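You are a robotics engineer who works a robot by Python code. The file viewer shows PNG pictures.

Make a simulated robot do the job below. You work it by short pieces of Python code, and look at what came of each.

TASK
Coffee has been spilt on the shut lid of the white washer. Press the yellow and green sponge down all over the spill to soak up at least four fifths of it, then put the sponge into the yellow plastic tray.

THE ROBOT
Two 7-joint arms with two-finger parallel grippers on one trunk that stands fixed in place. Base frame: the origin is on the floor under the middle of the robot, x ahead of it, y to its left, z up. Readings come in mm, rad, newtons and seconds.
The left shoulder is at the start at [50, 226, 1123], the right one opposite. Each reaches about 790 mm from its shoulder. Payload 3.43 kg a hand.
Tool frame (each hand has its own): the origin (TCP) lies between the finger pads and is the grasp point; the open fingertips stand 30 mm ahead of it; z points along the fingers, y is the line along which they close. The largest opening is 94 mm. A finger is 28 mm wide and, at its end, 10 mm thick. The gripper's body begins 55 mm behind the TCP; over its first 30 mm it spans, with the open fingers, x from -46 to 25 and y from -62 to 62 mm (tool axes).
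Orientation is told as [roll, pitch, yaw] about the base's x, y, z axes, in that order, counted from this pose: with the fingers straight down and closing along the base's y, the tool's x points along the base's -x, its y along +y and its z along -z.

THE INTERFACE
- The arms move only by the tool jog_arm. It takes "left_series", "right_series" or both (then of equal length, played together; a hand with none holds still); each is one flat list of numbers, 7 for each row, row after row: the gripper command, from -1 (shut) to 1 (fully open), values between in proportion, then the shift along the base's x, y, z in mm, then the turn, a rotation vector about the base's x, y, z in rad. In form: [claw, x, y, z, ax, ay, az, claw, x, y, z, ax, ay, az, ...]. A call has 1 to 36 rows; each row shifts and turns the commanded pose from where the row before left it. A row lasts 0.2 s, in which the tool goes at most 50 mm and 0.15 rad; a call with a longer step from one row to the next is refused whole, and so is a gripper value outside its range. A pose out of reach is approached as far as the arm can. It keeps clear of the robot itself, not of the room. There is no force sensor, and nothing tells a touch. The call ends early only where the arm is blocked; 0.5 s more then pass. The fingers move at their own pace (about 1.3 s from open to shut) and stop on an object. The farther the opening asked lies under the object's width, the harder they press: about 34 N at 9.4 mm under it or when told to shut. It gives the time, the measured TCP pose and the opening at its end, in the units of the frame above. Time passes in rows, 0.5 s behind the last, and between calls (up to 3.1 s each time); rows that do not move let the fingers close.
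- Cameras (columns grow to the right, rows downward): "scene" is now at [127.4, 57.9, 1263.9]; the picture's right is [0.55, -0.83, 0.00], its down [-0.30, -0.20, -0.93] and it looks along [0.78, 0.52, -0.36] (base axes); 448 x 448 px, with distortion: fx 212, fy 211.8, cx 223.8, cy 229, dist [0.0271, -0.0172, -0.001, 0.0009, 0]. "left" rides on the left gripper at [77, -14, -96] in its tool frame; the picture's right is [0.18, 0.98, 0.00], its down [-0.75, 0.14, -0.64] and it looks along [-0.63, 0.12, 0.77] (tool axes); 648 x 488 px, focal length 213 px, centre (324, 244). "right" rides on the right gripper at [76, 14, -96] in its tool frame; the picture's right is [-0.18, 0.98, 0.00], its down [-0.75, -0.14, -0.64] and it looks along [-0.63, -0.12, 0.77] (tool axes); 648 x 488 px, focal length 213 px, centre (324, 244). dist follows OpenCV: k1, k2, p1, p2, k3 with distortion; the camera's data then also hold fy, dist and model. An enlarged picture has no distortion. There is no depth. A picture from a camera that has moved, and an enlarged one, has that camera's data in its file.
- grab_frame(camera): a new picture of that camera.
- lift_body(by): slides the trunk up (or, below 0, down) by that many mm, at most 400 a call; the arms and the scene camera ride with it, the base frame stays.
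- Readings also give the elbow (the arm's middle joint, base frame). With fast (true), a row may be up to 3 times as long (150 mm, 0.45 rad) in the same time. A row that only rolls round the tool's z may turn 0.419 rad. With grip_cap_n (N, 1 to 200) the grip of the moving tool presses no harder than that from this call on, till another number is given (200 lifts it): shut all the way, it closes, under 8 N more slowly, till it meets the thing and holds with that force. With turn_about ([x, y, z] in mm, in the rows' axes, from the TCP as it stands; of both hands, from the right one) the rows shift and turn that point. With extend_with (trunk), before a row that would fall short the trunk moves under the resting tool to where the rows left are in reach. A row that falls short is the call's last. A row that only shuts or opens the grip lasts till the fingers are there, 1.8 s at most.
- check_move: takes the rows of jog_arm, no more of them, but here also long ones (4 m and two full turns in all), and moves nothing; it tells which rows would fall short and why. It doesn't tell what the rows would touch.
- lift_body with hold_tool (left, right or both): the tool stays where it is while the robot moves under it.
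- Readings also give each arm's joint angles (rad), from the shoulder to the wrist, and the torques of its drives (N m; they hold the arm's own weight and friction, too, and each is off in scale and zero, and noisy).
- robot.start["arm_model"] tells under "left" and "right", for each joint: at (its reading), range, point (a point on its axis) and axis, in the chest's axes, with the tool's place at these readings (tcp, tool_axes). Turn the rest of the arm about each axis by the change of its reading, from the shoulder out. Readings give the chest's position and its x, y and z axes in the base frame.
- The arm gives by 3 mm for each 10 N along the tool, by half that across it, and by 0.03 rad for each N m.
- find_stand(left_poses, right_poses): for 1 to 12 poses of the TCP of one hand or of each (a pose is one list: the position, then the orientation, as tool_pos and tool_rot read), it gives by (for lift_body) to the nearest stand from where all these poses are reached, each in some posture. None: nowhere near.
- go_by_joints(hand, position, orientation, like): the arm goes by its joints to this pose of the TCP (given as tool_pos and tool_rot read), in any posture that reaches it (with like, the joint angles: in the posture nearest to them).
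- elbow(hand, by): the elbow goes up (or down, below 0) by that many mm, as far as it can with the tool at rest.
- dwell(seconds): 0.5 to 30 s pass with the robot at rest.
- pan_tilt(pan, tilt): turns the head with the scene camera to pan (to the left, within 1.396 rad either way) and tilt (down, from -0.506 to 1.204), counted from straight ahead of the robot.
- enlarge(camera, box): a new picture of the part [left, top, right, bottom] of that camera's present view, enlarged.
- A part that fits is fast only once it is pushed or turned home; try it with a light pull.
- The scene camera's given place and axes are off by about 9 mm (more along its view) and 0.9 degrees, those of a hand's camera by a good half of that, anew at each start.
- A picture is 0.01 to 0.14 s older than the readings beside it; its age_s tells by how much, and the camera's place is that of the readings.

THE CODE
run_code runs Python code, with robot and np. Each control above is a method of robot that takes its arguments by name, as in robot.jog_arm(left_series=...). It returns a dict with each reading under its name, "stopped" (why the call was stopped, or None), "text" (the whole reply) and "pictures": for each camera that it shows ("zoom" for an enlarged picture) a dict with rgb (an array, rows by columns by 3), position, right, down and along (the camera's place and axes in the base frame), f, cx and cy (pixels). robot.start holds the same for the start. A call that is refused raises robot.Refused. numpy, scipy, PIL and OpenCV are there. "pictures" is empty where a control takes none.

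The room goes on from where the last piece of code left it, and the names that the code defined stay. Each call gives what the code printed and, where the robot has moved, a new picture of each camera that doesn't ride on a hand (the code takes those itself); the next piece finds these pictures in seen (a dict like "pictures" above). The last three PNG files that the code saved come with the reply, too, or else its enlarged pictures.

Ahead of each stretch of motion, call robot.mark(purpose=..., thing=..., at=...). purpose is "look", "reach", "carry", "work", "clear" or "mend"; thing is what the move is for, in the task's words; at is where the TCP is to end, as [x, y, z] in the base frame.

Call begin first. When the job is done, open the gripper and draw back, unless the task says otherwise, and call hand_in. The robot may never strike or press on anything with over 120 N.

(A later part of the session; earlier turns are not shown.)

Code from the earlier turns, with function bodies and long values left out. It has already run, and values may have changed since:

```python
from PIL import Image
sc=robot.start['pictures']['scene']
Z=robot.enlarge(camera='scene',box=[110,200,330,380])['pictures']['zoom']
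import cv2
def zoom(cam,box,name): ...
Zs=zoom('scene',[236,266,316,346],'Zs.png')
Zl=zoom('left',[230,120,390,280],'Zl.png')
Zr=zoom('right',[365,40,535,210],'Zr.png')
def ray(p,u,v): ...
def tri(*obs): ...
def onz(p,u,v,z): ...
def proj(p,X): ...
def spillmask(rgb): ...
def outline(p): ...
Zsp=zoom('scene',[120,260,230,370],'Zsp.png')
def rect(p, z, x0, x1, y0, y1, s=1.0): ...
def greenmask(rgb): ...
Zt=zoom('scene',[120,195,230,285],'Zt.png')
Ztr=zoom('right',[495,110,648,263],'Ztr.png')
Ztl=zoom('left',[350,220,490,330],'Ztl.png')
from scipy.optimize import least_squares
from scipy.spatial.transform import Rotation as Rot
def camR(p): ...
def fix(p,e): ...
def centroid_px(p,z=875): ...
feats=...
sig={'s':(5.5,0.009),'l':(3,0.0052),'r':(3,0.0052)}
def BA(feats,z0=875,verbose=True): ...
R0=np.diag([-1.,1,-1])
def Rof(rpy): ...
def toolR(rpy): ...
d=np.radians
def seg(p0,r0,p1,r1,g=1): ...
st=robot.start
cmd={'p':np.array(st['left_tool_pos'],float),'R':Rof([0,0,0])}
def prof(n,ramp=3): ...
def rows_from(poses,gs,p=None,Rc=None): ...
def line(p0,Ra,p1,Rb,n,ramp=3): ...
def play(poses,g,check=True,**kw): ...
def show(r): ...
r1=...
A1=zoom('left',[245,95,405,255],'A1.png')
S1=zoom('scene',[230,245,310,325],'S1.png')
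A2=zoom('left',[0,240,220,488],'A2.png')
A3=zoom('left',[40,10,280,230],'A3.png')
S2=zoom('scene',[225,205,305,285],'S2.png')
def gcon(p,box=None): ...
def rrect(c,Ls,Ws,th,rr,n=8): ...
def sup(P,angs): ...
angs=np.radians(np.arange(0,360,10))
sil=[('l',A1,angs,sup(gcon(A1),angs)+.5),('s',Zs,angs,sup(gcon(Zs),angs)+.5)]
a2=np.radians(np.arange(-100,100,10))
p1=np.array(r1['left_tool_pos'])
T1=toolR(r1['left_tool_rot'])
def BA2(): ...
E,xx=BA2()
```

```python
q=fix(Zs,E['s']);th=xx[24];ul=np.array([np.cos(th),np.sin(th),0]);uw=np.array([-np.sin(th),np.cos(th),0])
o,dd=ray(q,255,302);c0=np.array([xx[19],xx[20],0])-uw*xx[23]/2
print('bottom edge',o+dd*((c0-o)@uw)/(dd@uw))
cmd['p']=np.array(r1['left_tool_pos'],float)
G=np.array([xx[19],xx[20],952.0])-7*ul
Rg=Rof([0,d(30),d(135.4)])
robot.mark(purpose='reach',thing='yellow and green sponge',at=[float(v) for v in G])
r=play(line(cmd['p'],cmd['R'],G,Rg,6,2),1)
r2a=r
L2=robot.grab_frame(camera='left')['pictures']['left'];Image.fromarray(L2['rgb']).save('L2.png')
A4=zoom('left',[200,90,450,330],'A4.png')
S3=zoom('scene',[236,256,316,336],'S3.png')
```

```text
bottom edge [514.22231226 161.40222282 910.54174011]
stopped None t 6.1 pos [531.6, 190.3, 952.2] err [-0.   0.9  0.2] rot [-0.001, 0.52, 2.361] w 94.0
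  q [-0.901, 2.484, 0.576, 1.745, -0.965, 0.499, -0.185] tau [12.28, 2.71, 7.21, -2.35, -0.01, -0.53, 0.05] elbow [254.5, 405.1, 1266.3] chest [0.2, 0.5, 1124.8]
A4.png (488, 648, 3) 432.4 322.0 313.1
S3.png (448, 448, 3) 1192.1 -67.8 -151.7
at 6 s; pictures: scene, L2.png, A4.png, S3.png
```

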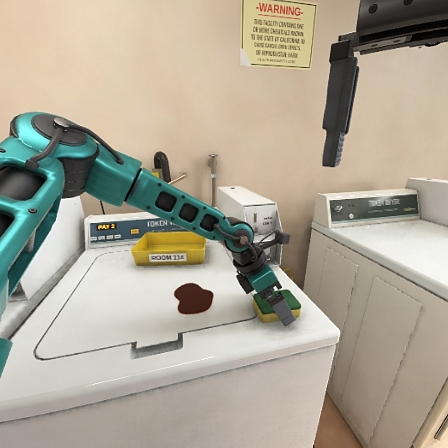

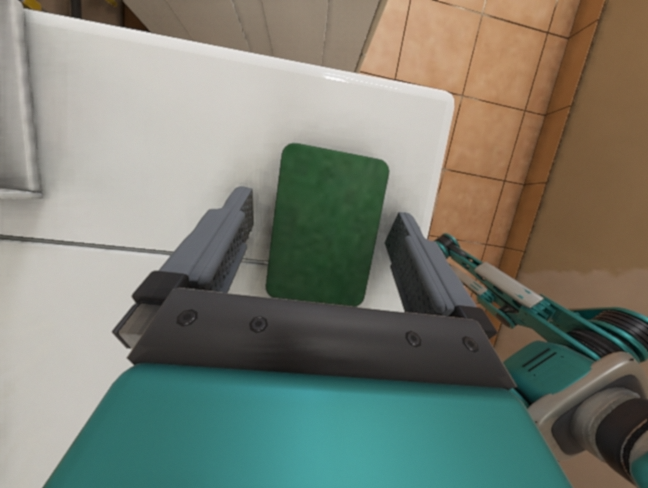

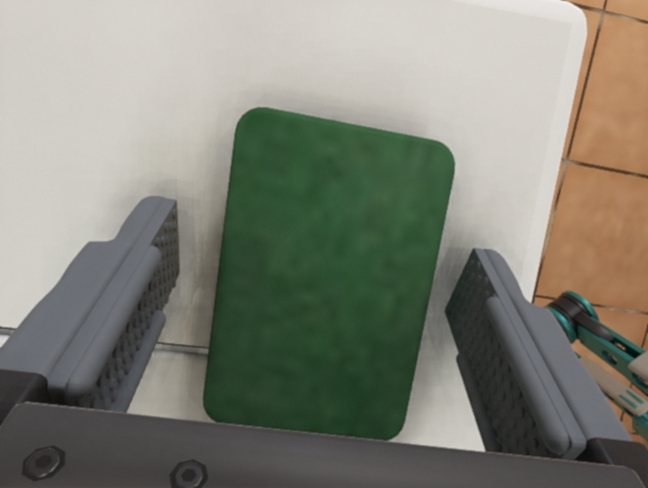

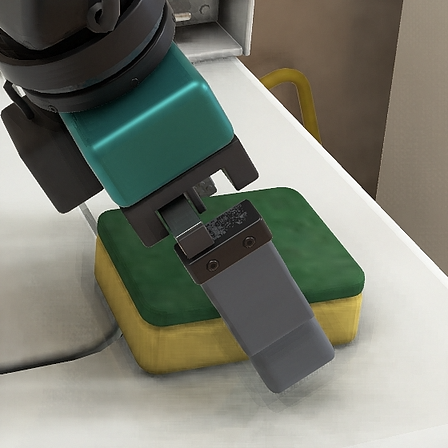

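```python
for z in (936,939,942,945,948):
    out=[]
    for p,box in ((A1,None),(A4,(195,90,462,445))):
        q=fix(p,E['l']);c=gcon(p,box)
        P=np.array([onz(q,u,v,z)[:2] for u,v in c]);a=P@ul[:2];b=P@uw[:2]
        out.append(np.round([a.max(),a.min(),b.max(),b.min(),b.max()-b.min(),(b.max()+b.min())/2],1))
    print(z,*out)
pp=np.array(r2a['left_tool_pos']);print(pp@ul,pp@uw)
```

```text
936 [303.2 206.3 540.4 474.   66.3 507.2] [301.9 205.3 539.8 473.5  66.3 506.7]
939 [302.1 206.6 540.1 474.7  65.4 507.4] [301.1 206.7 539.4 474.6  64.8 507. ]
942 [300.9 206.8 539.8 475.4  64.5 507.6] [300.3 208.1 539.  475.7  63.3 507.4]
945 [299.8 207.1 539.5 476.   63.5 507.8] [299.5 209.5 538.6 476.8  61.8 507.7]
948 [298.7 207.3 539.3 476.7  62.6 508. ] [298.7 210.9 538.2 477.9  60.3 508. ]
246.3813567719139 508.0441683901419
at 6 s; pictures: none, as the robot has not moved
```

```python
G2=cmd['p']+[0,0,-1.5]
r=play([(G2,Rg)],-1,grip_cap_n=25)
r3=r
A5=zoom('left',[200,90,450,330],'A5.png')
S4=zoom('scene',[236,256,316,336],'S4.png')
```

```text
stopped None t 7.3 pos [530.3, 190.6, 950.4] err [-1.3  1.2 -0.1] rot [-0.001, 0.52, 2.361] w 61.2
  q [-0.901, 2.485, 0.572, 1.749, -0.965, 0.494, -0.182] tau [11.88, 2.55, 7.33, -2.45, 0.09, -0.37, -0.02] elbow [254.4, 401.2, 1264.2] chest [0.1, 0.4, 1124.7]
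A5.png (488, 648, 3) 432.4 322.0 313.1
S4.png (448, 448, 3) 1192.1 -67.8 -151.7
at 7 s; pictures: scene, A5.png, S4.png
```

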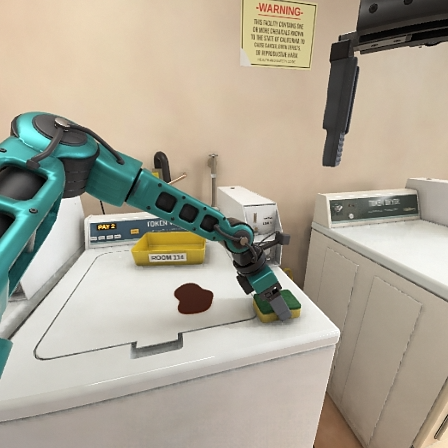

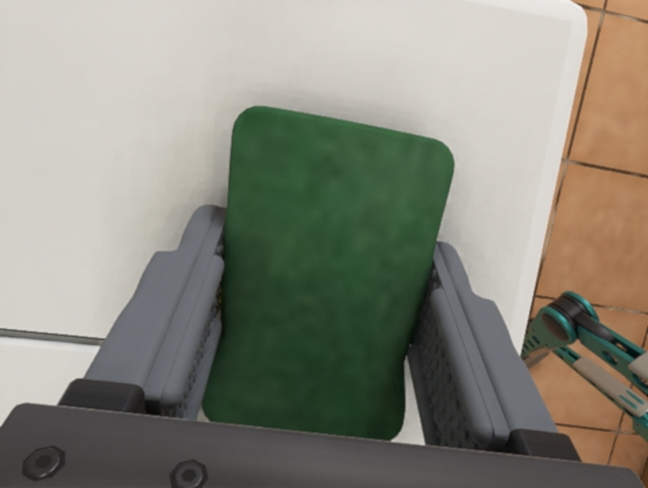

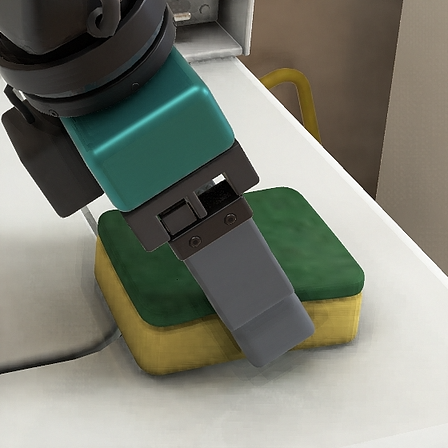

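```python
zl=908.5
def spill_xy(p,k): 
    q=fix(p,E[k]);return np.array([onz(q,u,v,zl)[:2] for u,v in outline(p)])
SP={k:spill_xy(p,k) for k,p in dict(s=Zsp,l=Zl,r=Zr).items()}
for k,P in SP.items():
    M=cv2.moments(P.astype(np.float32));print(k,round(M['m10']/M['m00'],1),round(M['m01']/M['m00'],1),round(M['m00']),cv2.minAreaRect(P.astype(np.float32)))
P=SP['s']
for a in range(-50,50,10):
    u=np.array([np.cos(d(a)),np.sin(d(a))]);w=np.array([-u[1],u[0]]);print(a,np.ptp(P@u).round(),np.ptp(P@w).round())
from matplotlib.path import Path
```

```text
s 466.0 382.5 9317 ((471.55853271484375, 382.671630859375), (128.03195190429688, 97.811767578125), 54.89278030395508)
l 467.1 382.4 8911 ((472.1919250488281, 382.256591796875), (126.53726959228516, 95.42870330810547), 55.17652893066406)
r 465.8 382.4 9069 ((470.9627990722656, 382.11529541015625), (126.44287872314453, 97.01028442382812), 54.944610595703125)
-50 104.0 126.0
-40 100.0 128.0
-30 100.0 128.0
-20 104.0 128.0
-10 105.0 126.0
0 108.0 122.0
10 116.0 118.0
20 121.0 113.0
30 124.0 108.0
40 126.0 104.0
Traceback (most recent call last):
  File "code16", line 11, in <module>
    from matplotlib.path import Path
ModuleNotFoundError: No module named 'matplotlib'
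at 7 s; pictures: none, as the robot has not moved
```

```python
ox,oy=360,280
def rast(P): 
    im=np.zeros((220,220),np.uint8);cv2.fillPoly(im,[np.round((P-[ox,oy])*16).astype(np.int32)],1,shift=4);return im
SM=rast(SP['s'])
def cover(cs,th,mg):
    im=np.zeros_like(SM)
    for c in cs: im|=rast(rrect(c,94-2*mg,64-2*mg,th,8))
    return (im&SM).sum()/SM.sum()
from scipy.optimize import differential_evolution
for n in (3,4):
  for thd in (-44,-35):
    f=lambda x:-(cover(x.reshape(-1,2),d(thd),5)+cover(x.reshape(-1,2),d(thd),1))
    s=differential_evolution(f,[(420,520),(330,440)]*n,seed=1,maxiter=60,popsize=10,tol=1e-4,polish=False)
    cs=s.x.reshape(-1,2);cs=cs[np.argsort(cs@uw[:2])]
    print(n,thd,cs.round().tolist(),[round(cover(cs,d(thd),m),3) for m in (0,3,6,10)])
pg=np.array(r3['left_tool_pos']);print('sponge centre rel. TCP (along, across)',(np.array([xx[19],xx[20],0])-pg)@ul,(np.array([xx[19],xx[20],0])-pg)@uw)
```

```text
3 -44 [[445.0, 357.0], [471.0, 376.0], [486.0, 417.0]] [np.float64(0.999), np.float64(0.993), np.float64(0.97), np.float64(0.874)]
3 -35 [[445.0, 356.0], [470.0, 374.0], [487.0, 417.0]] [np.float64(1.0), np.float64(0.996), np.float64(0.974), np.float64(0.883)]
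4 -44 [[439.0, 352.0], [486.0, 362.0], [440.0, 424.0], [494.0, 418.0]] [np.float64(1.0), np.float64(1.0), np.float64(0.998), np.float64(0.933)]
4 -35 [[441.0, 352.0], [504.0, 343.0], [470.0, 388.0], [484.0, 424.0]] [np.float64(1.0), np.float64(1.0), np.float64(0.998), np.float64(0.952)]
sponge centre rel. TCP (along, across) 8.79802766460326 0.05190152052062403
at 7 s; pictures: none, as the robot has not moved
```

```python
cmd['p']=np.array(r3['left_tool_pos'],float)
zc=950.4
def tcp_for(c,z): return np.array([c[0],c[1],z])-8.8*ul
def hop(p0,p1,fr,zs,Ra,Rb=None):
    Rb=Ra if Rb is None else Rb;rv=(Rb*Ra.inv()).as_rotvec()
    return [(np.r_[p0[:2]+s*(p1[:2]-p0[:2]),z],Rot.from_rotvec(s*rv)*Ra) for s,z in zip(fr,zs)]
D=[(445,357),(470,378),(486,417)]
t1=tcp_for(D[0],zc-4)
fr=[0,0.03,0.13,0.30,0.50,0.70,0.87,0.97,1,1,1,1,1,1]
zs=zc+np.array([8,22,33,38,40,38,33,25,15,6,0,-4,-4,-4])
robot.mark(purpose='work',thing='press the sponge on the coffee spill',at=[float(v) for v in t1])
r=play(hop(cmd['p'],t1,fr,zs,Rg),-1)
r4=r
A6=zoom('left',[200,90,450,330],'A6.png')
S5=zoom('scene',[140,245,250,355],'S5.png')
B2=zoom('right',[410,60,570,220],'B2.png')
```

```text
stopped None t 10.2 pos [440.9, 362.8, 952.0] err [ 2.2 -0.4  5.6] rot [-0.006, 0.529, 2.358] w 25.1
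  q [-0.433, 1.813, 0.251, 1.894, -1.161, 0.843, -0.52] tau [3.82, 8.38, 5.32, -0.21, -0.13, -0.02, -0.01] elbow [101.3, 519.3, 1184.4] chest [-0.2, -0.3, 1122.8]
A6.png (488, 648, 3) 432.4 322.0 313.1
S5.png (448, 448, 3) 865.2 341.0 -64.7
B2.png (488, 648, 3) 648.6 -182.3 561.2
at 11 s; pictures: scene, A6.png, S5.png, B2.png
```

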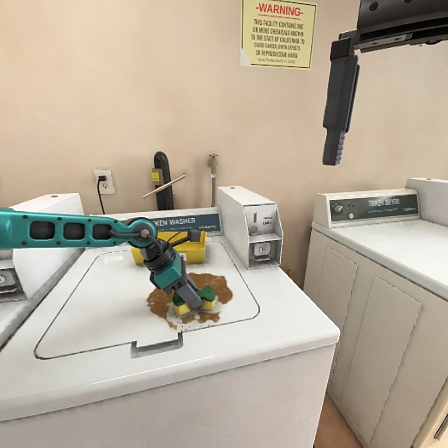

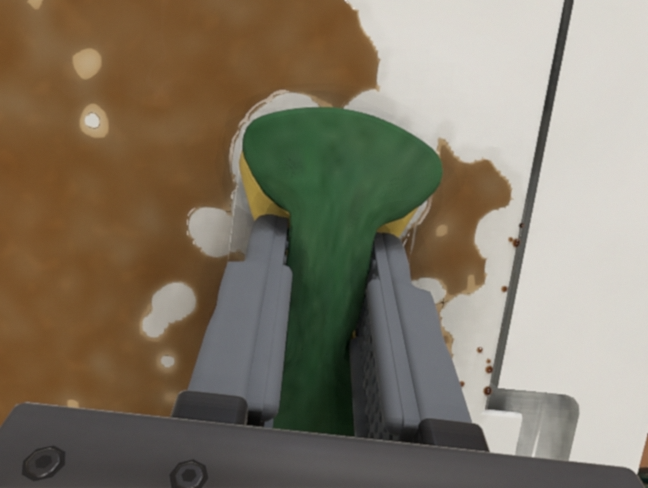

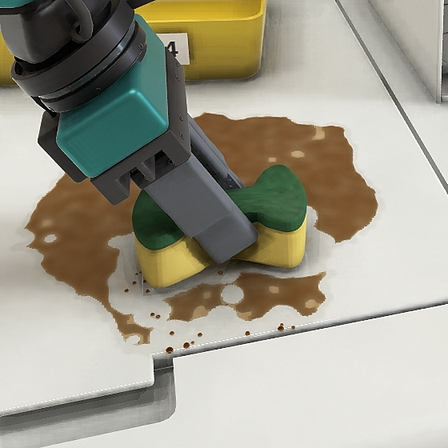

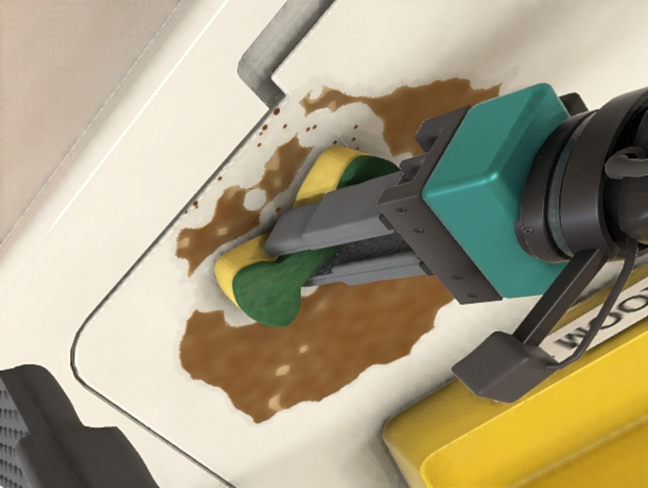

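```python
print(r4['text'])
S6=zoom('scene',[135,250,245,360],'S6.png')
L3=robot.grab_frame(camera='left')['pictures']['left'];Image.fromarray(L3['rgb']).save('L3.png')
B3=robot.enlarge(camera='right',box=[410,60,570,220])['pictures']['zoom']
ims=[rect(fix(p,E[k]),zl,300,640,220,560,1.6) for k,p in (('s',S6),('r',B3),('l',L3))]
Image.fromarray(np.hstack(ims)).save('rect3.png')
```

```text
clock: 10.2
left_tool_pos: [440.9, 362.8, 952.0]
left_tool_rot: [-0.006, 0.529, 2.358]
left_grip_width: 25.1
left_joint angles: [-0.433, 1.813, 0.251, 1.894, -1.161, 0.843, -0.52]
left_joint torques: [3.82, 8.38, 5.32, -0.21, -0.13, -0.02, -0.01]
left_elbow: [101.3, 519.3, 1184.4]
right_tool_pos: [344.6, 36.0, 1285.2]
right_tool_rot: [0.001, -0.002, 0.001]
right_grip_width: 94.1
right_joint angles: [2.351, 0.021, -1.41, 1.11, -0.885, 2.011, -1.824]
right_joint torques: [10.15, 4.4, 3.37, -3.38, 0.01, 0.13, 0.06]
right_elbow: [263.8, -213.1, 1340.0]
left joints allow a turn about the tool's z of: [2.443, -4.712]
trunk travel left (down, up): [-150.0, 117.0]
chest position: [-0.2, -0.3, 1122.8]
chest axes: [[1.0, 0.0, 0.0007], [0.0, 1.0, 0.0003], [-0.0007, -0.0003, 1.0]]
head pan, tilt: [0.585, 0.368]
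S6.png (448, 448, 3) 865.8 361.4 -85.2
at 11 s; pictures: S6.png, L3.png, rect3.png
```

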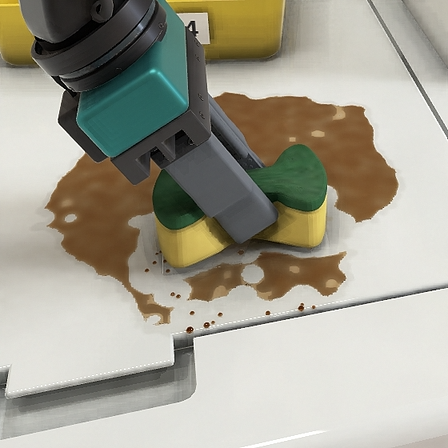

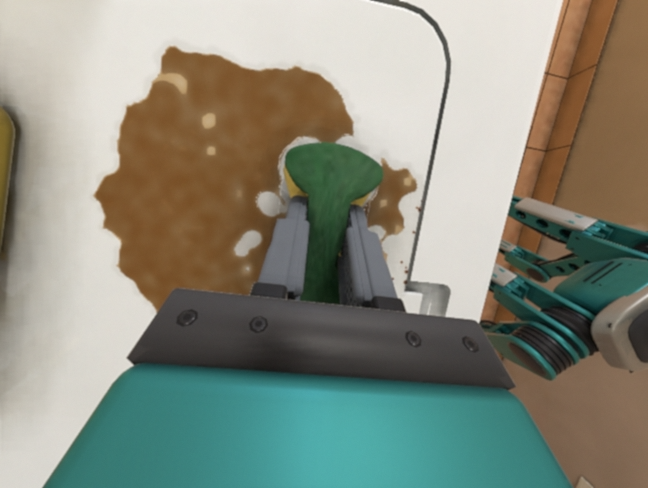

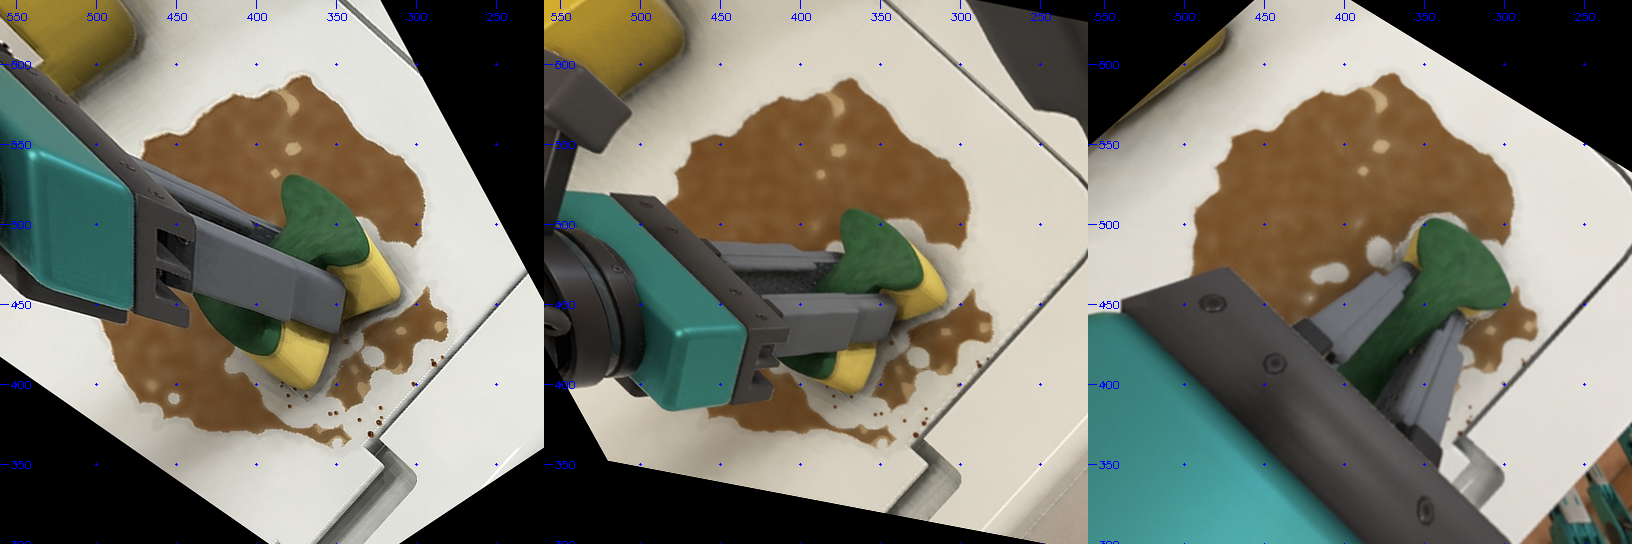

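```python
gl=2*53/94-1
p=cmd['p'].copy();p[2]=950.0
robot.mark(purpose='mend',thing='ease the grip on the squeezed sponge',at=[float(v) for v in p])
r=play([(p,Rg)]*4,gl)
r5=r
def views(tag,box=(300,640,220,560)):
    S=robot.enlarge(camera='scene',box=[135,250,245,360])['pictures']['zoom']
    Lq=robot.grab_frame(camera='left')['pictures']['left']
    B=robot.enlarge(camera='right',box=[410,60,570,220])['pictures']['zoom']
    ims=[rect(fix(p,E[k]),zl,*box,1.6) for k,p in (('s',S),('r',B),('l',Lq))]
    Image.fromarray(S['rgb']).resize((896,896),Image.BICUBIC).save(f'S_{tag}.png');Image.fromarray(Lq['rgb']).save(f'L_{tag}.png');Image.fromarray(np.hstack(ims)).save(f'rect_{tag}.png')
    return dict(s=S,r=B,l=Lq)
V5=views('5')
```

```text
stopped None t 11.9 pos [439.6, 362.6, 951.2] err [ 0.9 -0.6  1.2] rot [-0.006, 0.529, 2.358] w 54.5
  q [-0.424, 1.808, 0.244, 1.901, -1.169, 0.845, -0.515] tau [6.04, 9.02, 8.4, -0.4, 0.27, -0.25, 0.01] elbow [97.0, 518.5, 1184.3] chest [0.3, 0.0, 1122.7]
at 12 s; pictures: scene, S_5.png, L_5.png, rect_5.png
```

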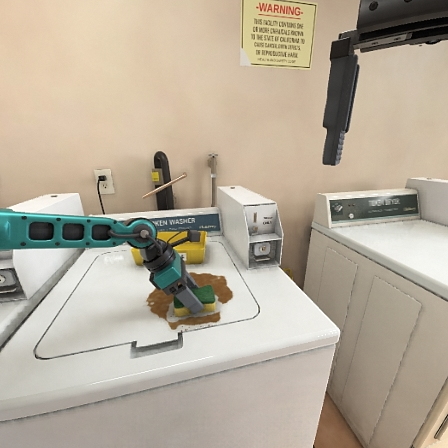

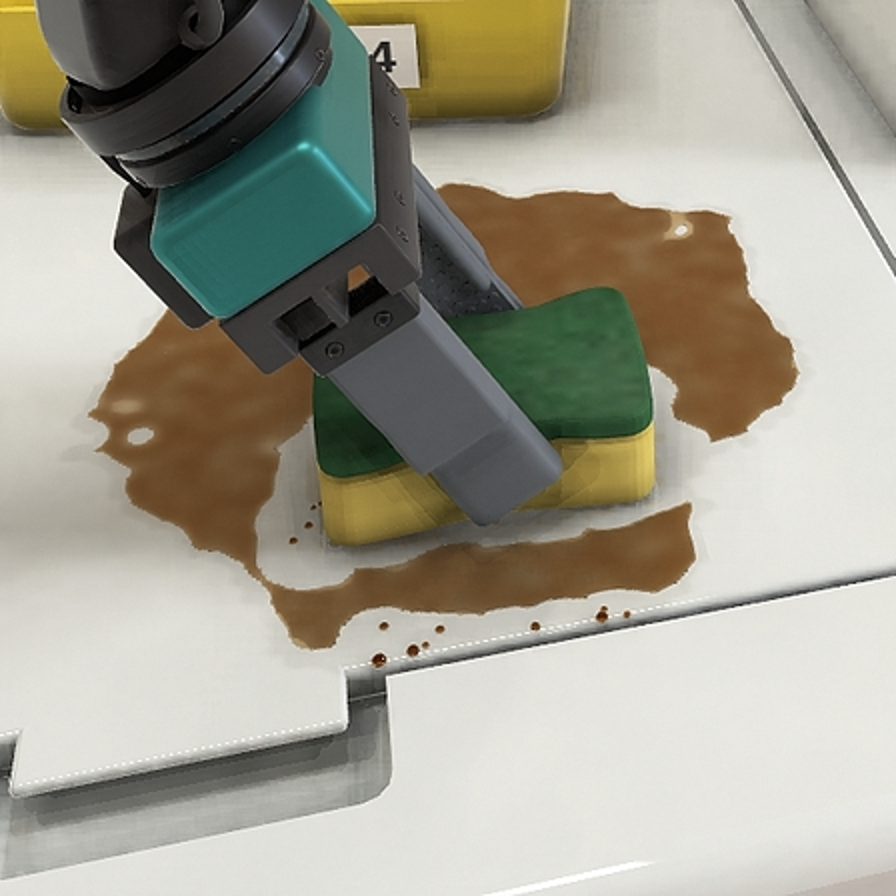

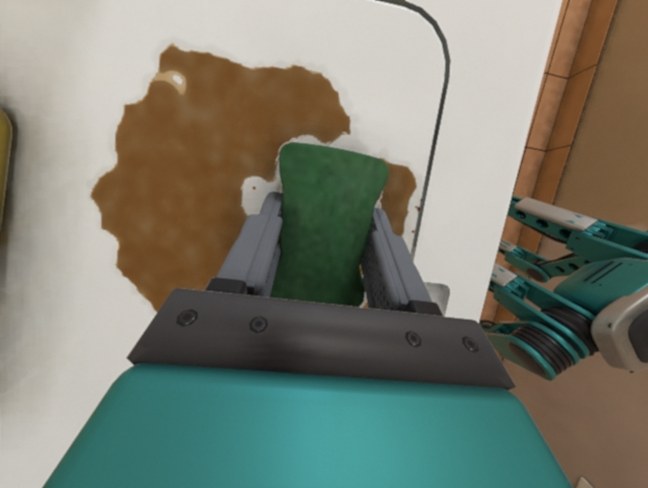

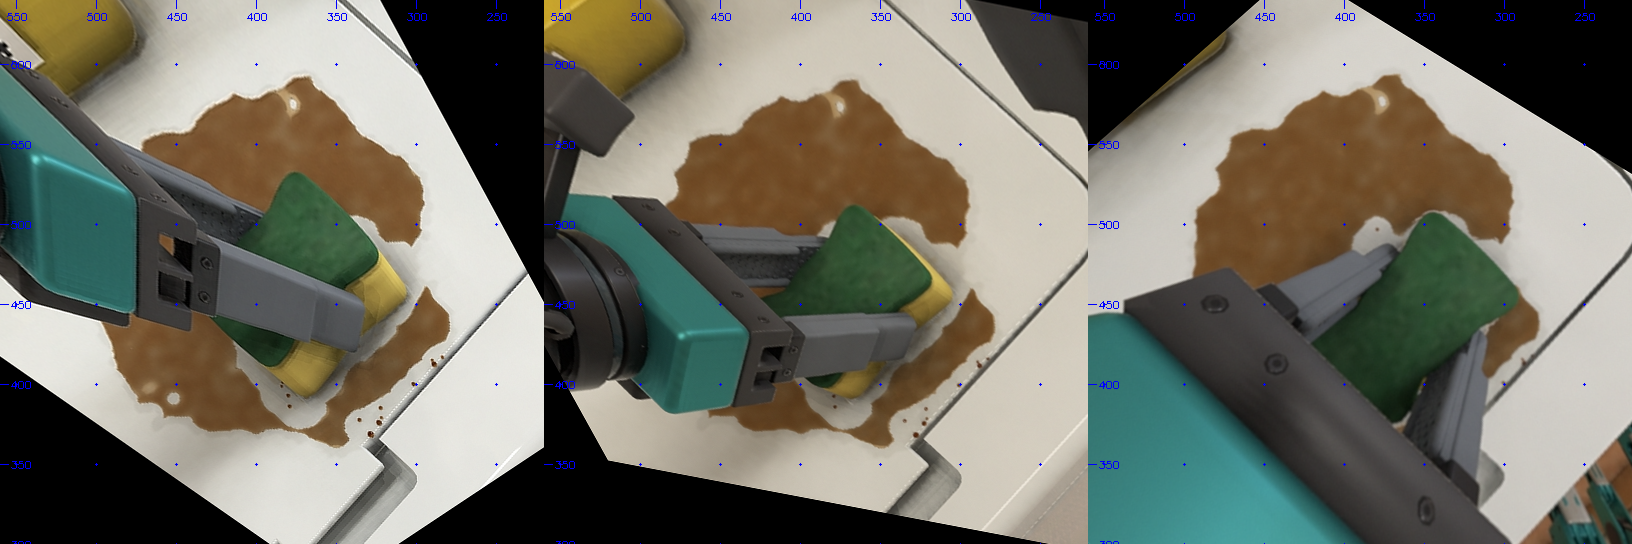

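```python
C0=np.array([475.,390.,zl])
def rect_ab(p,half=170,s=2.0,z=None):
    # right = +ul (a), up = +uw (b)
    N=int(2*half*s);a=(np.arange(N)+.5)/s-half;b=-a
    BB,AA=np.meshgrid(b,a,indexing='ij')
    P=C0+AA.reshape(-1,1)*ul+BB.reshape(-1,1)*uw
    if z is not None: P[:,2]=z
    uv=proj(p,P).astype(np.float32)
    return cv2.remap(p['rgb'],uv[:,0].reshape(N,N),uv[:,1].reshape(N,N),cv2.INTER_LINEAR)
def classify(im):
    r=im.astype(float);hsv=cv2.cvtColor(im,cv2.COLOR_RGB2HSV).astype(float)
    cof=(hsv[...,0]<17.5)&(hsv[...,1]>85)&(hsv[...,2]>45)
    wh=(hsv[...,1]<50)&(hsv[...,2]>165)
    return cof,wh
def filmmap(V,name=None,marks=()):
    cof=0;wh=0;ims=[]
    for k,p in V.items():
        im=rect_ab(fix(p,E[k[0]]));c,w=classify(im);cof=cof+c.astype(int);wh=wh+w.astype(int);ims.append(im)
    out=np.full(im.shape,120,np.uint8);out[wh>0]=235;m=(cof>0)&(cof>=wh);out[m]=(140,80,30)
    unk=(cof==0)&(wh==0)
    for t in range(-150,151,50):
        x=int((t+170)*2);cv2.putText(out,str(t),(x-12,14),0,0.45,(0,0,255),1);cv2.putText(out,str(-t),(2,x+4),0,0.45,(0,0,255),1)
        for t2 in range(-150,151,50): cv2.circle(out,(x,int((t2+170)*2)),2,(0,0,255),-1)
    for c in marks:
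        P=rrect(np.array(c[:2]),94,62,c[2] if len(c)>2 else 0,8);cv2.polylines(out,[np.round(np.c_[(P[:,0]+170)*2,(170-P[:,1])*2]).astype(np.int32)],True,(0,160,0),1)
    if name: Image.fromarray(out).save(name)
    return m,unk
def ab(xy): v=np.r_[xy[:2],0]-np.r_[C0[:2],0];return np.array([v@ul,v@uw])
def xy(c): return (C0+c[0]*ul+c[1]*uw)[:2]
m5,u5=filmmap(V5,'film5.png',[ab(np.array(D[0]))]);print(ab(np.array(D[0])),m5.sum()/4)
```

```text
[  1.67983585 -44.56655867] 22973.0
at 12 s; pictures: film5.png
```

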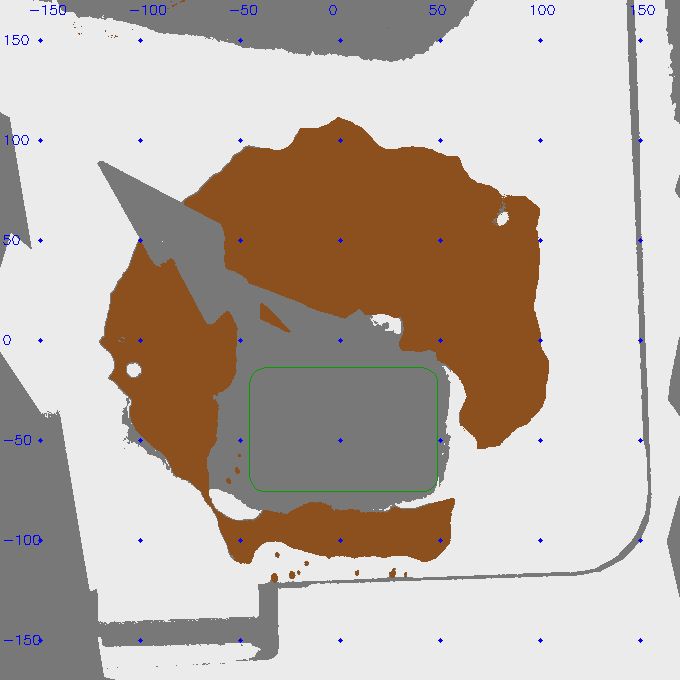

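```python
ZP=949.3
def dab(p0,c,hold=3,h=18):
    t=tcp_for(xy(c),ZP);dist=np.linalg.norm(t[:2]-p0[:2])
    fr=[0,0.06,0.32,0.68,0.94,1,1,1] if dist<115 else [0,0.04,0.22,0.5,0.78,0.96,1,1,1]
    zs=951.5+np.array([5,h-4,h,h,h-4,6,1,ZP-951.5] if dist<115 else [5,h-4,h,h+1,h,h-4,6,1,ZP-951.5])
    return hop(p0,t,fr+[1]*hold,list(zs)+[ZP]*hold,Rg),t
ps,t=dab(cmd['p'],(-80,-42))
robot.mark(purpose='work',thing='press the sponge on the coffee spill',at=[float(v) for v in t])
r=play(ps,gl)
if r is not None: V6=views('6')
```

```text
stopped None t 14.5 pos [382.2, 421.0, 950.1] err [ 0.  -1.2  0.8] rot [0.002, 0.523, 2.36] w 54.6
  q [-0.291, 1.197, 0.559, 1.927, -1.538, 1.482, -0.588] tau [3.73, 9.39, 7.33, 1.69, 0.21, -0.18, -0.01] elbow [38.9, 510.2, 1020.4] chest [0.3, -0.1, 1122.6]
at 15 s; pictures: scene, S_6.png, L_6.png, rect_6.png
```

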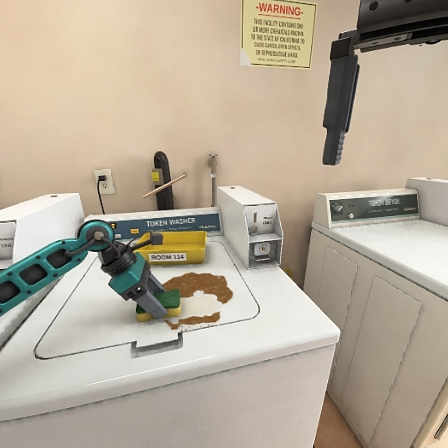

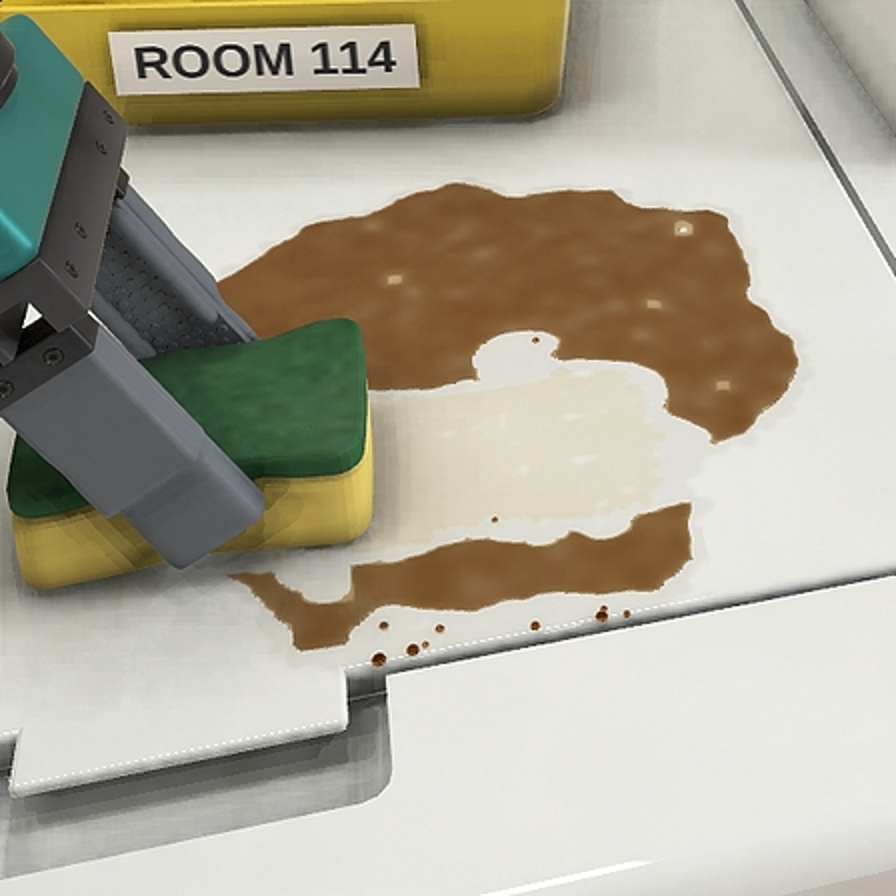

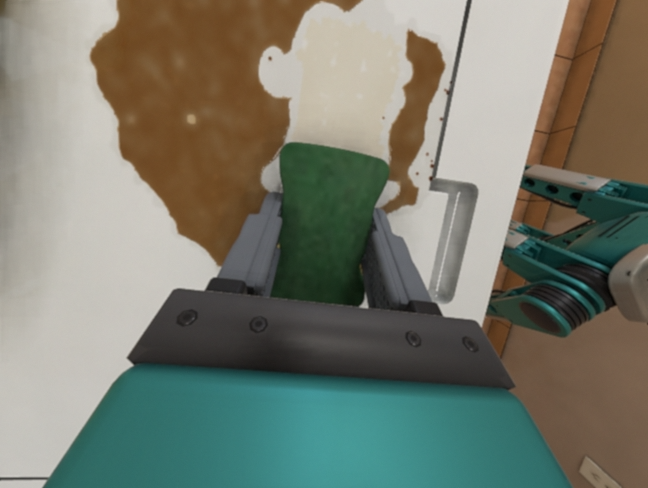

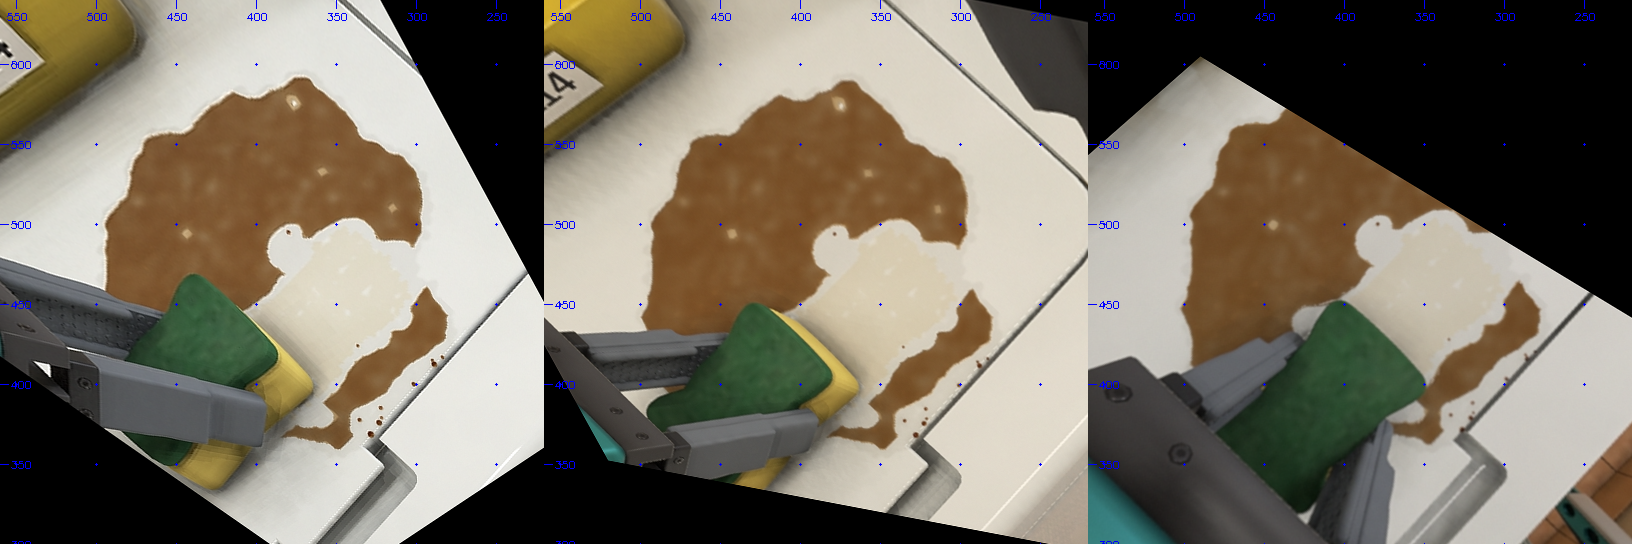

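```python
m6,u6=filmmap(V6)
rem=(m6|(m5&u6))
def fp(c,Ls=94,Ws=62):
    im=np.zeros(rem.shape,np.uint8);P=rrect(np.array(c[:2]),Ls,Ws,c[2] if len(c)>2 else 0,8)
    cv2.fillPoly(im,[np.round(np.c_[(P[:,0]+170)*2,(170-P[:,1])*2]).astype(np.int32)],1);return im>0
rem=rem&~fp((-80,-42))
rem[:100]=0
print(rem.sum()/4)
rs=rem[::4,::4];A_=(np.arange(170)*4+.5)/2-170;B_=-A_
ii,jj=np.nonzero(rs);PA=A_[jj];PB=B_[ii]
def cov(x,Ls=92,Ws=60):
    c=x.reshape(-1,2);return ((np.abs(PA[:,None]-c[:,0])<Ls/2)&(np.abs(PB[:,None]-c[:,1])<Ws/2)).any(1).mean()
for n in (6,7,8):
    s=differential_evolution(lambda x:-cov(x)-.3*cov(x,84,52),[(-100,90),(-105,85)]*n,seed=2,maxiter=250,popsize=8,tol=1e-5,polish=False)
    print(n,s.x.reshape(-1,2).round().tolist(),cov(s.x),cov(s.x,98,66))
    if n==7: plan=s.x.reshape(-1,2)
filmmap(V6,'film6.png',plan)
qt=fix(Zt,E['s'])
print('rim',tri((qt,346,259),(fix(Ztr,E['r']),247,326),(fix(Ztl,E['l']),72,301)), tri((qt,43,266),(fix(Ztl,E['l']),508,184)),tri((qt,350,190),(fix(Ztr,E['r']),303,438)))
for nm,(u,v) in dict(fr=(346,262),fl=(41,268),br=(352,189),bl=(103,192)).items(): X=onz(qt,u,v,966);print(nm,X.round(),ab(X).round())
```

```text
23913.0
6 [[8.0, 18.0], [65.0, 3.0], [-33.0, 76.0], [53.0, 63.0], [7.0, -97.0], [-77.0, 19.0]] 0.9235913726801538 0.9426517304798528
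7 [[-76.0, 16.0], [57.0, 40.0], [24.0, 79.0], [76.0, -19.0], [6.0, 18.0], [8.0, -95.0], [-58.0, 68.0]] 0.9720782477846514 0.980270857716101
8 [[53.0, 34.0], [-76.0, 13.0], [58.0, -22.0], [-21.0, 15.0], [62.0, 54.0], [14.0, -103.0], [17.0, 82.0], [-54.0, 66.0]] 0.9663935796689517 0.9767597391740511
rim (array([616.3, 463.2, 966.1]), [3.6, 1.8, 1.8]) (array([483.4, 663.6, 961.6]), [0.6, 0.6]) (array([742.6, 554.3, 966.4]), [0.2, 0.2])
fr [616. 458. 966.] [ 53. 147.]
fl [475. 653. 966.] [-184.  187.]
br [746. 555. 966.] [ 79. 308.]
bl [608. 752. 966.] [-158.  351.]
at 15 s; pictures: film6.png
```

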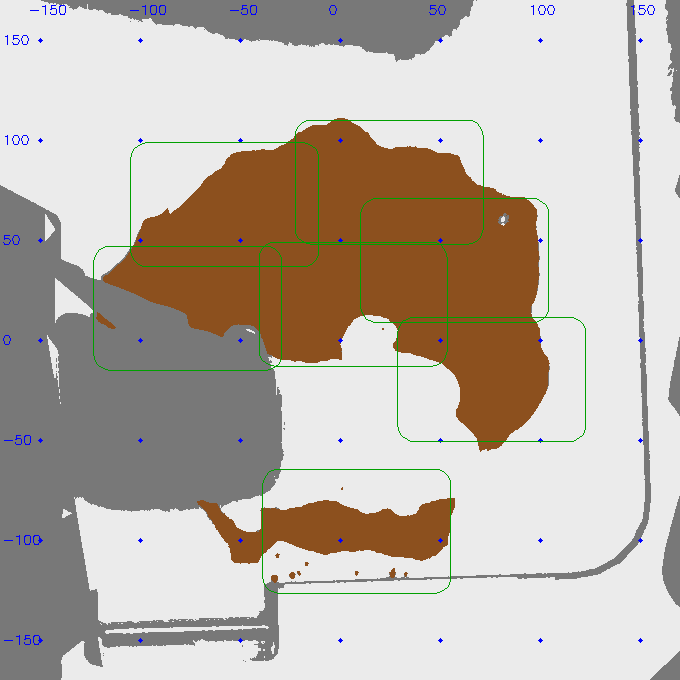

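```python
am=robot.start['arm_model']['left'];q0=np.array(am['at']);PT=np.array(am['point']);AX=np.array(am['axis']);AX/=np.linalg.norm(AX,axis=1)[:,None]
TA=np.array(am['tool_axes']).T;CH=np.array([0,0,1122.7]);RG=np.array(am['range'])
def fk(q):
    Rm=np.eye(3);t=np.zeros(3);pts=[];axs=[]
    for i in range(7):
        pts.append(Rm@PT[i]+t);axs.append(Rm@AX[i])
        Ri=Rot.from_rotvec(AX[i]*(q[i]-q0[i])).as_matrix()
        t=t+Rm@(PT[i]-Ri@PT[i]);Rm=Rm@Ri
    p=Rm@np.array(am['tcp'])+t
    J=np.array([np.r_[np.cross(a,p-o)/1000,a] for o,a in zip(pts,axs)]).T
    return p+CH,Rm@TA,J,np.array(pts)+CH
def track(q,p1,R1,n=40,W=np.ones(7)):
    q=np.array(q,float);p0,Ra,_,_=fk(q);rv=Rot.from_matrix(R1@Ra.T).as_rotvec()
    for s in np.linspace(0,1,n+1)[1:]:
        for _ in range(2):
            p,Rm,J,_p=fk(q);e=np.r_[(p0+s*(p1-p0)-p)/1000,Rot.from_matrix(Rot.from_rotvec(s*rv).as_matrix()@Ra@Rm.T).as_rotvec()]
            q+=W*(np.linalg.pinv(J*W)@e)
    return q
r6=r
H=[st,r1,r3,r4,r5,r6]
for a,b in zip(H[:-1],H[1:]):
    qq=track(a['left_joint angles'],np.array(b['left_tool_pos']),toolR(b['left_tool_rot']))
    print('pred',qq.round(2),fk(qq)[3][3].round(),'\nreal',np.round(b['left_joint angles'],2),b['left_elbow'])
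ps,t=dab(cmd['p'],(0,-97))
print(robot.check_move(left_series=[float(x) for x in rows_from(ps,[gl]*len(ps)).ravel()]))
for uv in [(100,409),(200,372),(338,338),(0,425)]: print(ab(onz(fix(sc,E['s']),*uv,zl-10)))
```

```text
pred [-0.49  2.65  0.2   1.84 -0.25  0.51 -0.72] [ 194.  366. 1351.] 
real [-0.6   2.39  0.49  1.84 -0.83  0.66 -0.28] [192.6, 426.3, 1298.0]
pred [-0.87  2.53  0.51  1.75 -0.86  0.45 -0.25] [ 255.  392. 1274.] 
real [-0.9   2.48  0.57  1.75 -0.96  0.49 -0.18] [254.4, 401.2, 1264.2]
pred [-0.42  1.82  0.23  1.9  -1.15  0.83 -0.52] [ 101.  519. 1188.] 
real [-0.43  1.81  0.25  1.89 -1.16  0.84 -0.52] [101.3, 519.3, 1184.4]
pred [-0.42  1.81  0.25  1.9  -1.17  0.84 -0.52] [  99.  520. 1184.] 
real [-0.42  1.81  0.24  1.9  -1.17  0.84 -0.52] [97.0, 518.5, 1184.3]
pred [-0.32  1.21  0.57  1.93 -1.52  1.46 -0.59] [  35.  514. 1026.] 
real [-0.29  1.2   0.56  1.93 -1.54  1.48 -0.59] [38.9, 510.2, 1020.4]
{'stopped': None, 'text': 'every row is in reach', 'every row is in reach': '', 'pictures': {}}
[-158.26213534 -234.73079131]
[  -2.8313733  -208.25248452]
[ 287.00643623 -194.63273837]
[-296.62286853 -233.06251492]
at 15 s; pictures: scene
```

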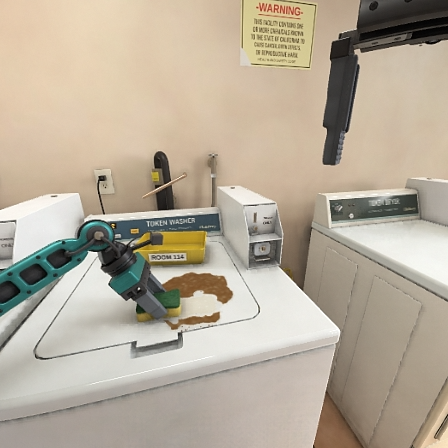

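```python
Tg=Rg.as_matrix()@R0
def sim(order,q=None):
    q=np.array(r6['left_joint angles']) if q is None else q
    for c in order:
        q=track(q,tcp_for(xy(c),951),Tg);e=fk(q)[3][3];print(c,q.round(2),e.round(),ab(e).round())
    return q
order=[(0,-97),(70,-22),(60,38),(0,17),(-76,16),(-58,68),(24,79)]
qq=sim(order)
for p_,y_ in (([560,500,1030],175),([590,592,1035],216),([590,592,955],216)):
    qq=track(qq,np.array(p_,float),toolR([0,d(30),d(y_)]));print(qq.round(2),fk(qq)[3][3].round())
```

```text
(0, -97) [ 0.06  1.48 -0.03  2.11 -1.51  1.14 -0.26] [  72.  528. 1095.] [-385. -184.]
(70, -22) [ 0.71  1.01 -0.42  1.71 -1.76  1.49 -0.38] [ 174.  479. 1008.] [-277. -148.]
(60, 38) [ 0.83  0.96 -0.44  1.44 -1.76  1.52 -0.58] [ 195.  470. 1014.] [-256. -139.]
(0, 17) [ 0.57  1.18 -0.3   1.62 -1.61  1.45 -0.58] [ 132.  504. 1031.] [-325. -159.]
(-76, 16) [-0.11  1.43  0.22  1.67 -1.35  1.3  -0.74] [  65.  527. 1083.] [-389. -189.]
(-58, 68) [ 0.58  1.23 -0.27  1.39 -1.53  1.49 -0.82] [ 124.  510. 1044.] [-334. -160.]
(24, 79) [ 0.87  0.99 -0.43  1.26 -1.74  1.55 -0.75] [ 195.  475. 1024.] [-260. -136.]
[ 1.07  1.01 -0.45  1.25 -2.03  1.57 -0.12] [ 206.  478. 1057.]
[ 1.33  0.86 -0.58  0.83 -2.46  1.51  0.32] [ 254.  449. 1089.]
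[ 1.12  0.88 -0.56  0.88 -2.42  1.36  0.38] [ 239.  453. 1050.]
at 15 s; pictures: none, as the robot has not moved
```

```python
ps1,t=dab(cmd['p'],(0,-96));ps2,t=dab(t,(68,-22))
robot.mark(purpose='work',thing='press the sponge on the coffee spill',at=[float(v) for v in t])
r=play(ps1+ps2,gl)
if r is not None: V7=views('7');r7=r
```

```text
stopped None t 19.1 pos [502.5, 333.0, 950.4] err [0.6 0.2 1.1] rot [0.002, 0.523, 2.36] w 54.6
  q [-0.785, 2.086, 0.487, 1.709, -0.942, 0.712, -0.574] tau [8.4, 5.75, 7.86, -1.5, 0.15, -0.31, -0.04] elbow [173.3, 482.9, 1223.6] chest [0.3, -0.1, 1122.5]
at 20 s; pictures: scene, S_7.png, L_7.png, rect_7.png
```

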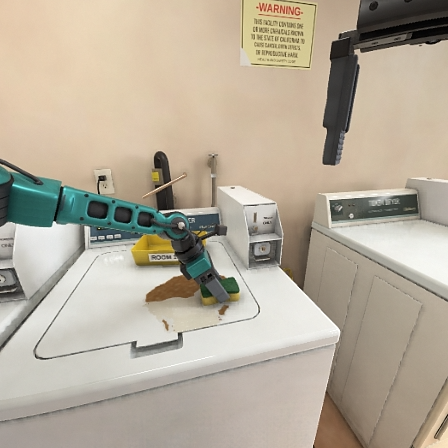

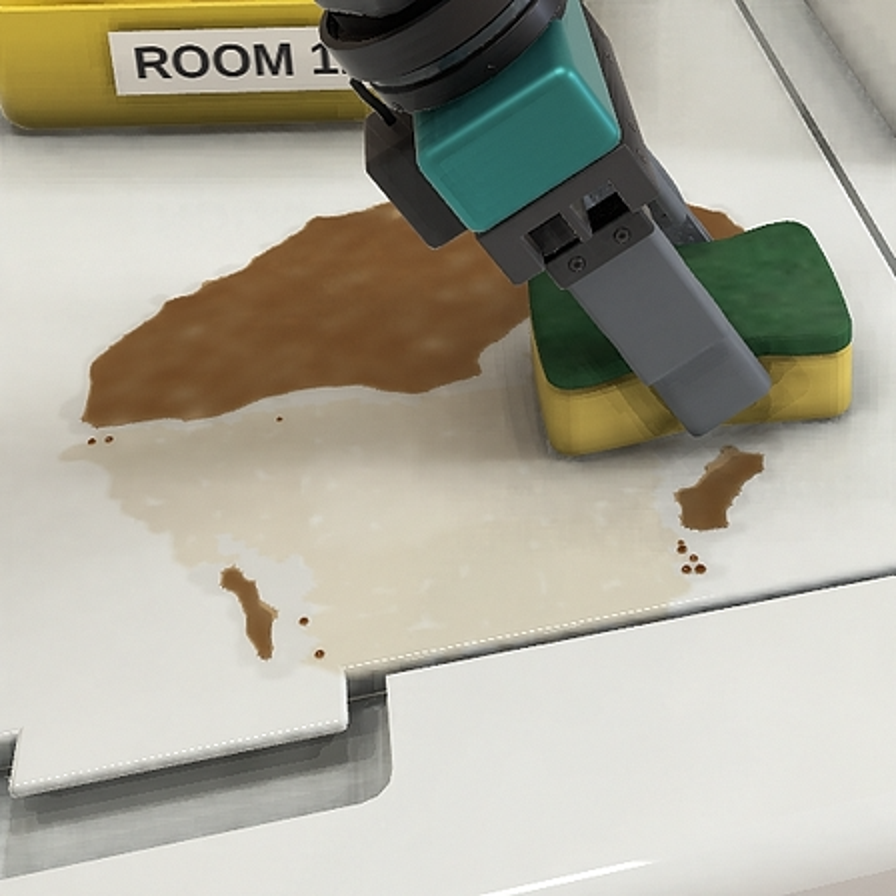

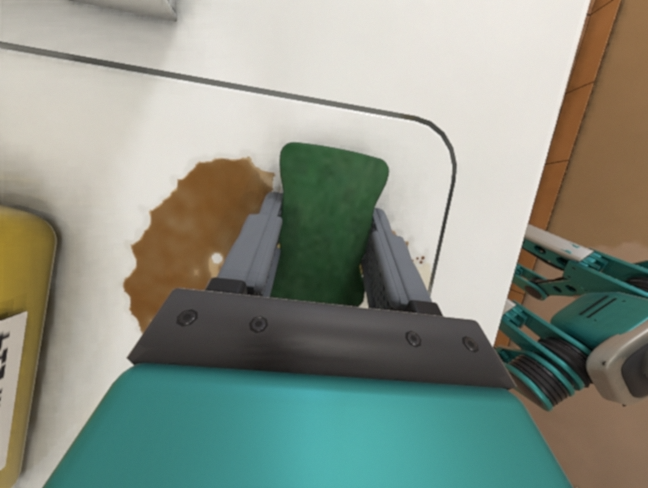

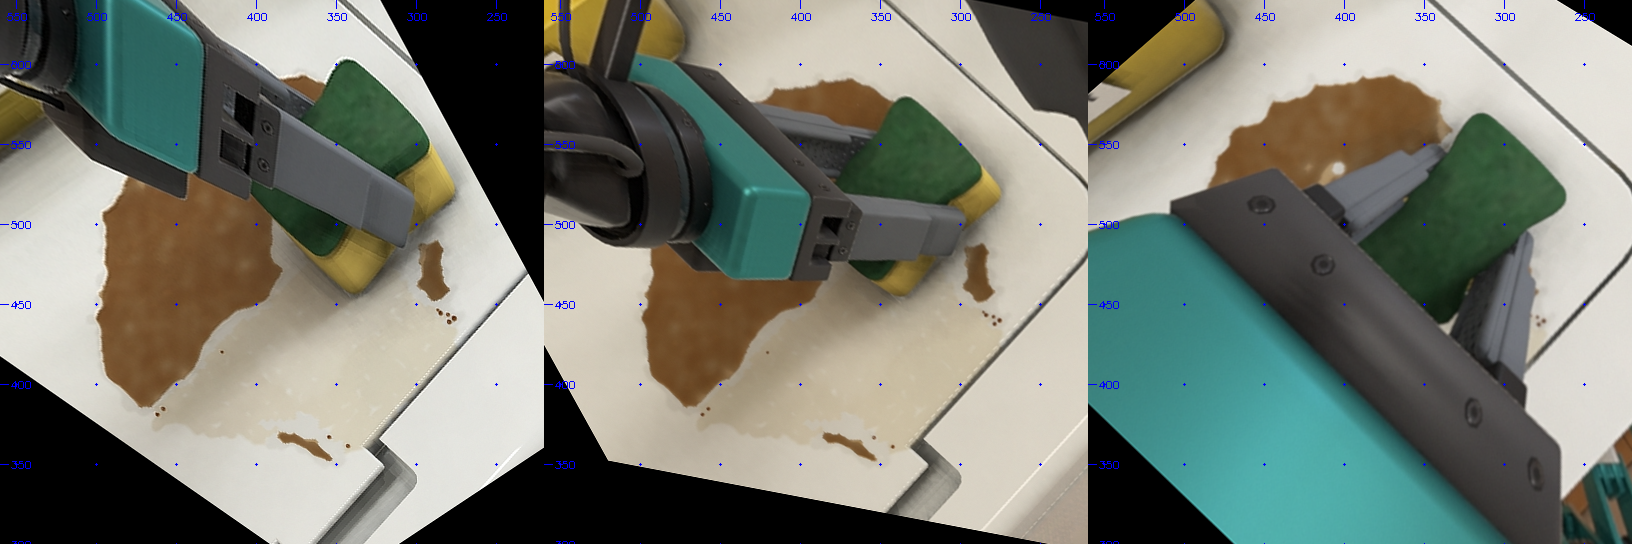

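```python
m7,u7=filmmap(V7)
rem=(m7|(m6&u7))&~fp((68,-22));rem[:100]=0
print(rem.sum()/4)
def setrem(rem):
    global PA,PB
    ii,jj=np.nonzero(rem[::4,::4]);PA=A_[jj];PB=B_[ii]
setrem(rem)
for n in (4,5,6):
    s=differential_evolution(lambda x:-cov(x)-.3*cov(x,84,52),[(-100,90),(-20,82)]*n,seed=2,maxiter=250,popsize=10,tol=1e-5,polish=False)
    print(n,s.x.reshape(-1,2).round().tolist(),cov(s.x),cov(s.x,98,66))
    if n==5: plan=s.x.reshape(-1,2)
filmmap(V7,'film7.png',plan);
```

```text
20252.5
4 [[-76.0, 21.0], [-29.0, 80.0], [57.0, 67.0], [17.0, 19.0]] 0.8764089381055962 0.9054775558631599
5 [[4.0, 18.0], [40.0, 82.0], [-44.0, 75.0], [-81.0, 21.0], [61.0, 40.0]] 0.948783863950959 0.9610440972908839
6 [[-80.0, 13.0], [63.0, 35.0], [53.0, 82.0], [-16.0, 79.0], [-16.0, 18.0], [-63.0, 62.0]] 0.9598576230966976 0.9638125370773186
at 20 s; pictures: film7.png
```

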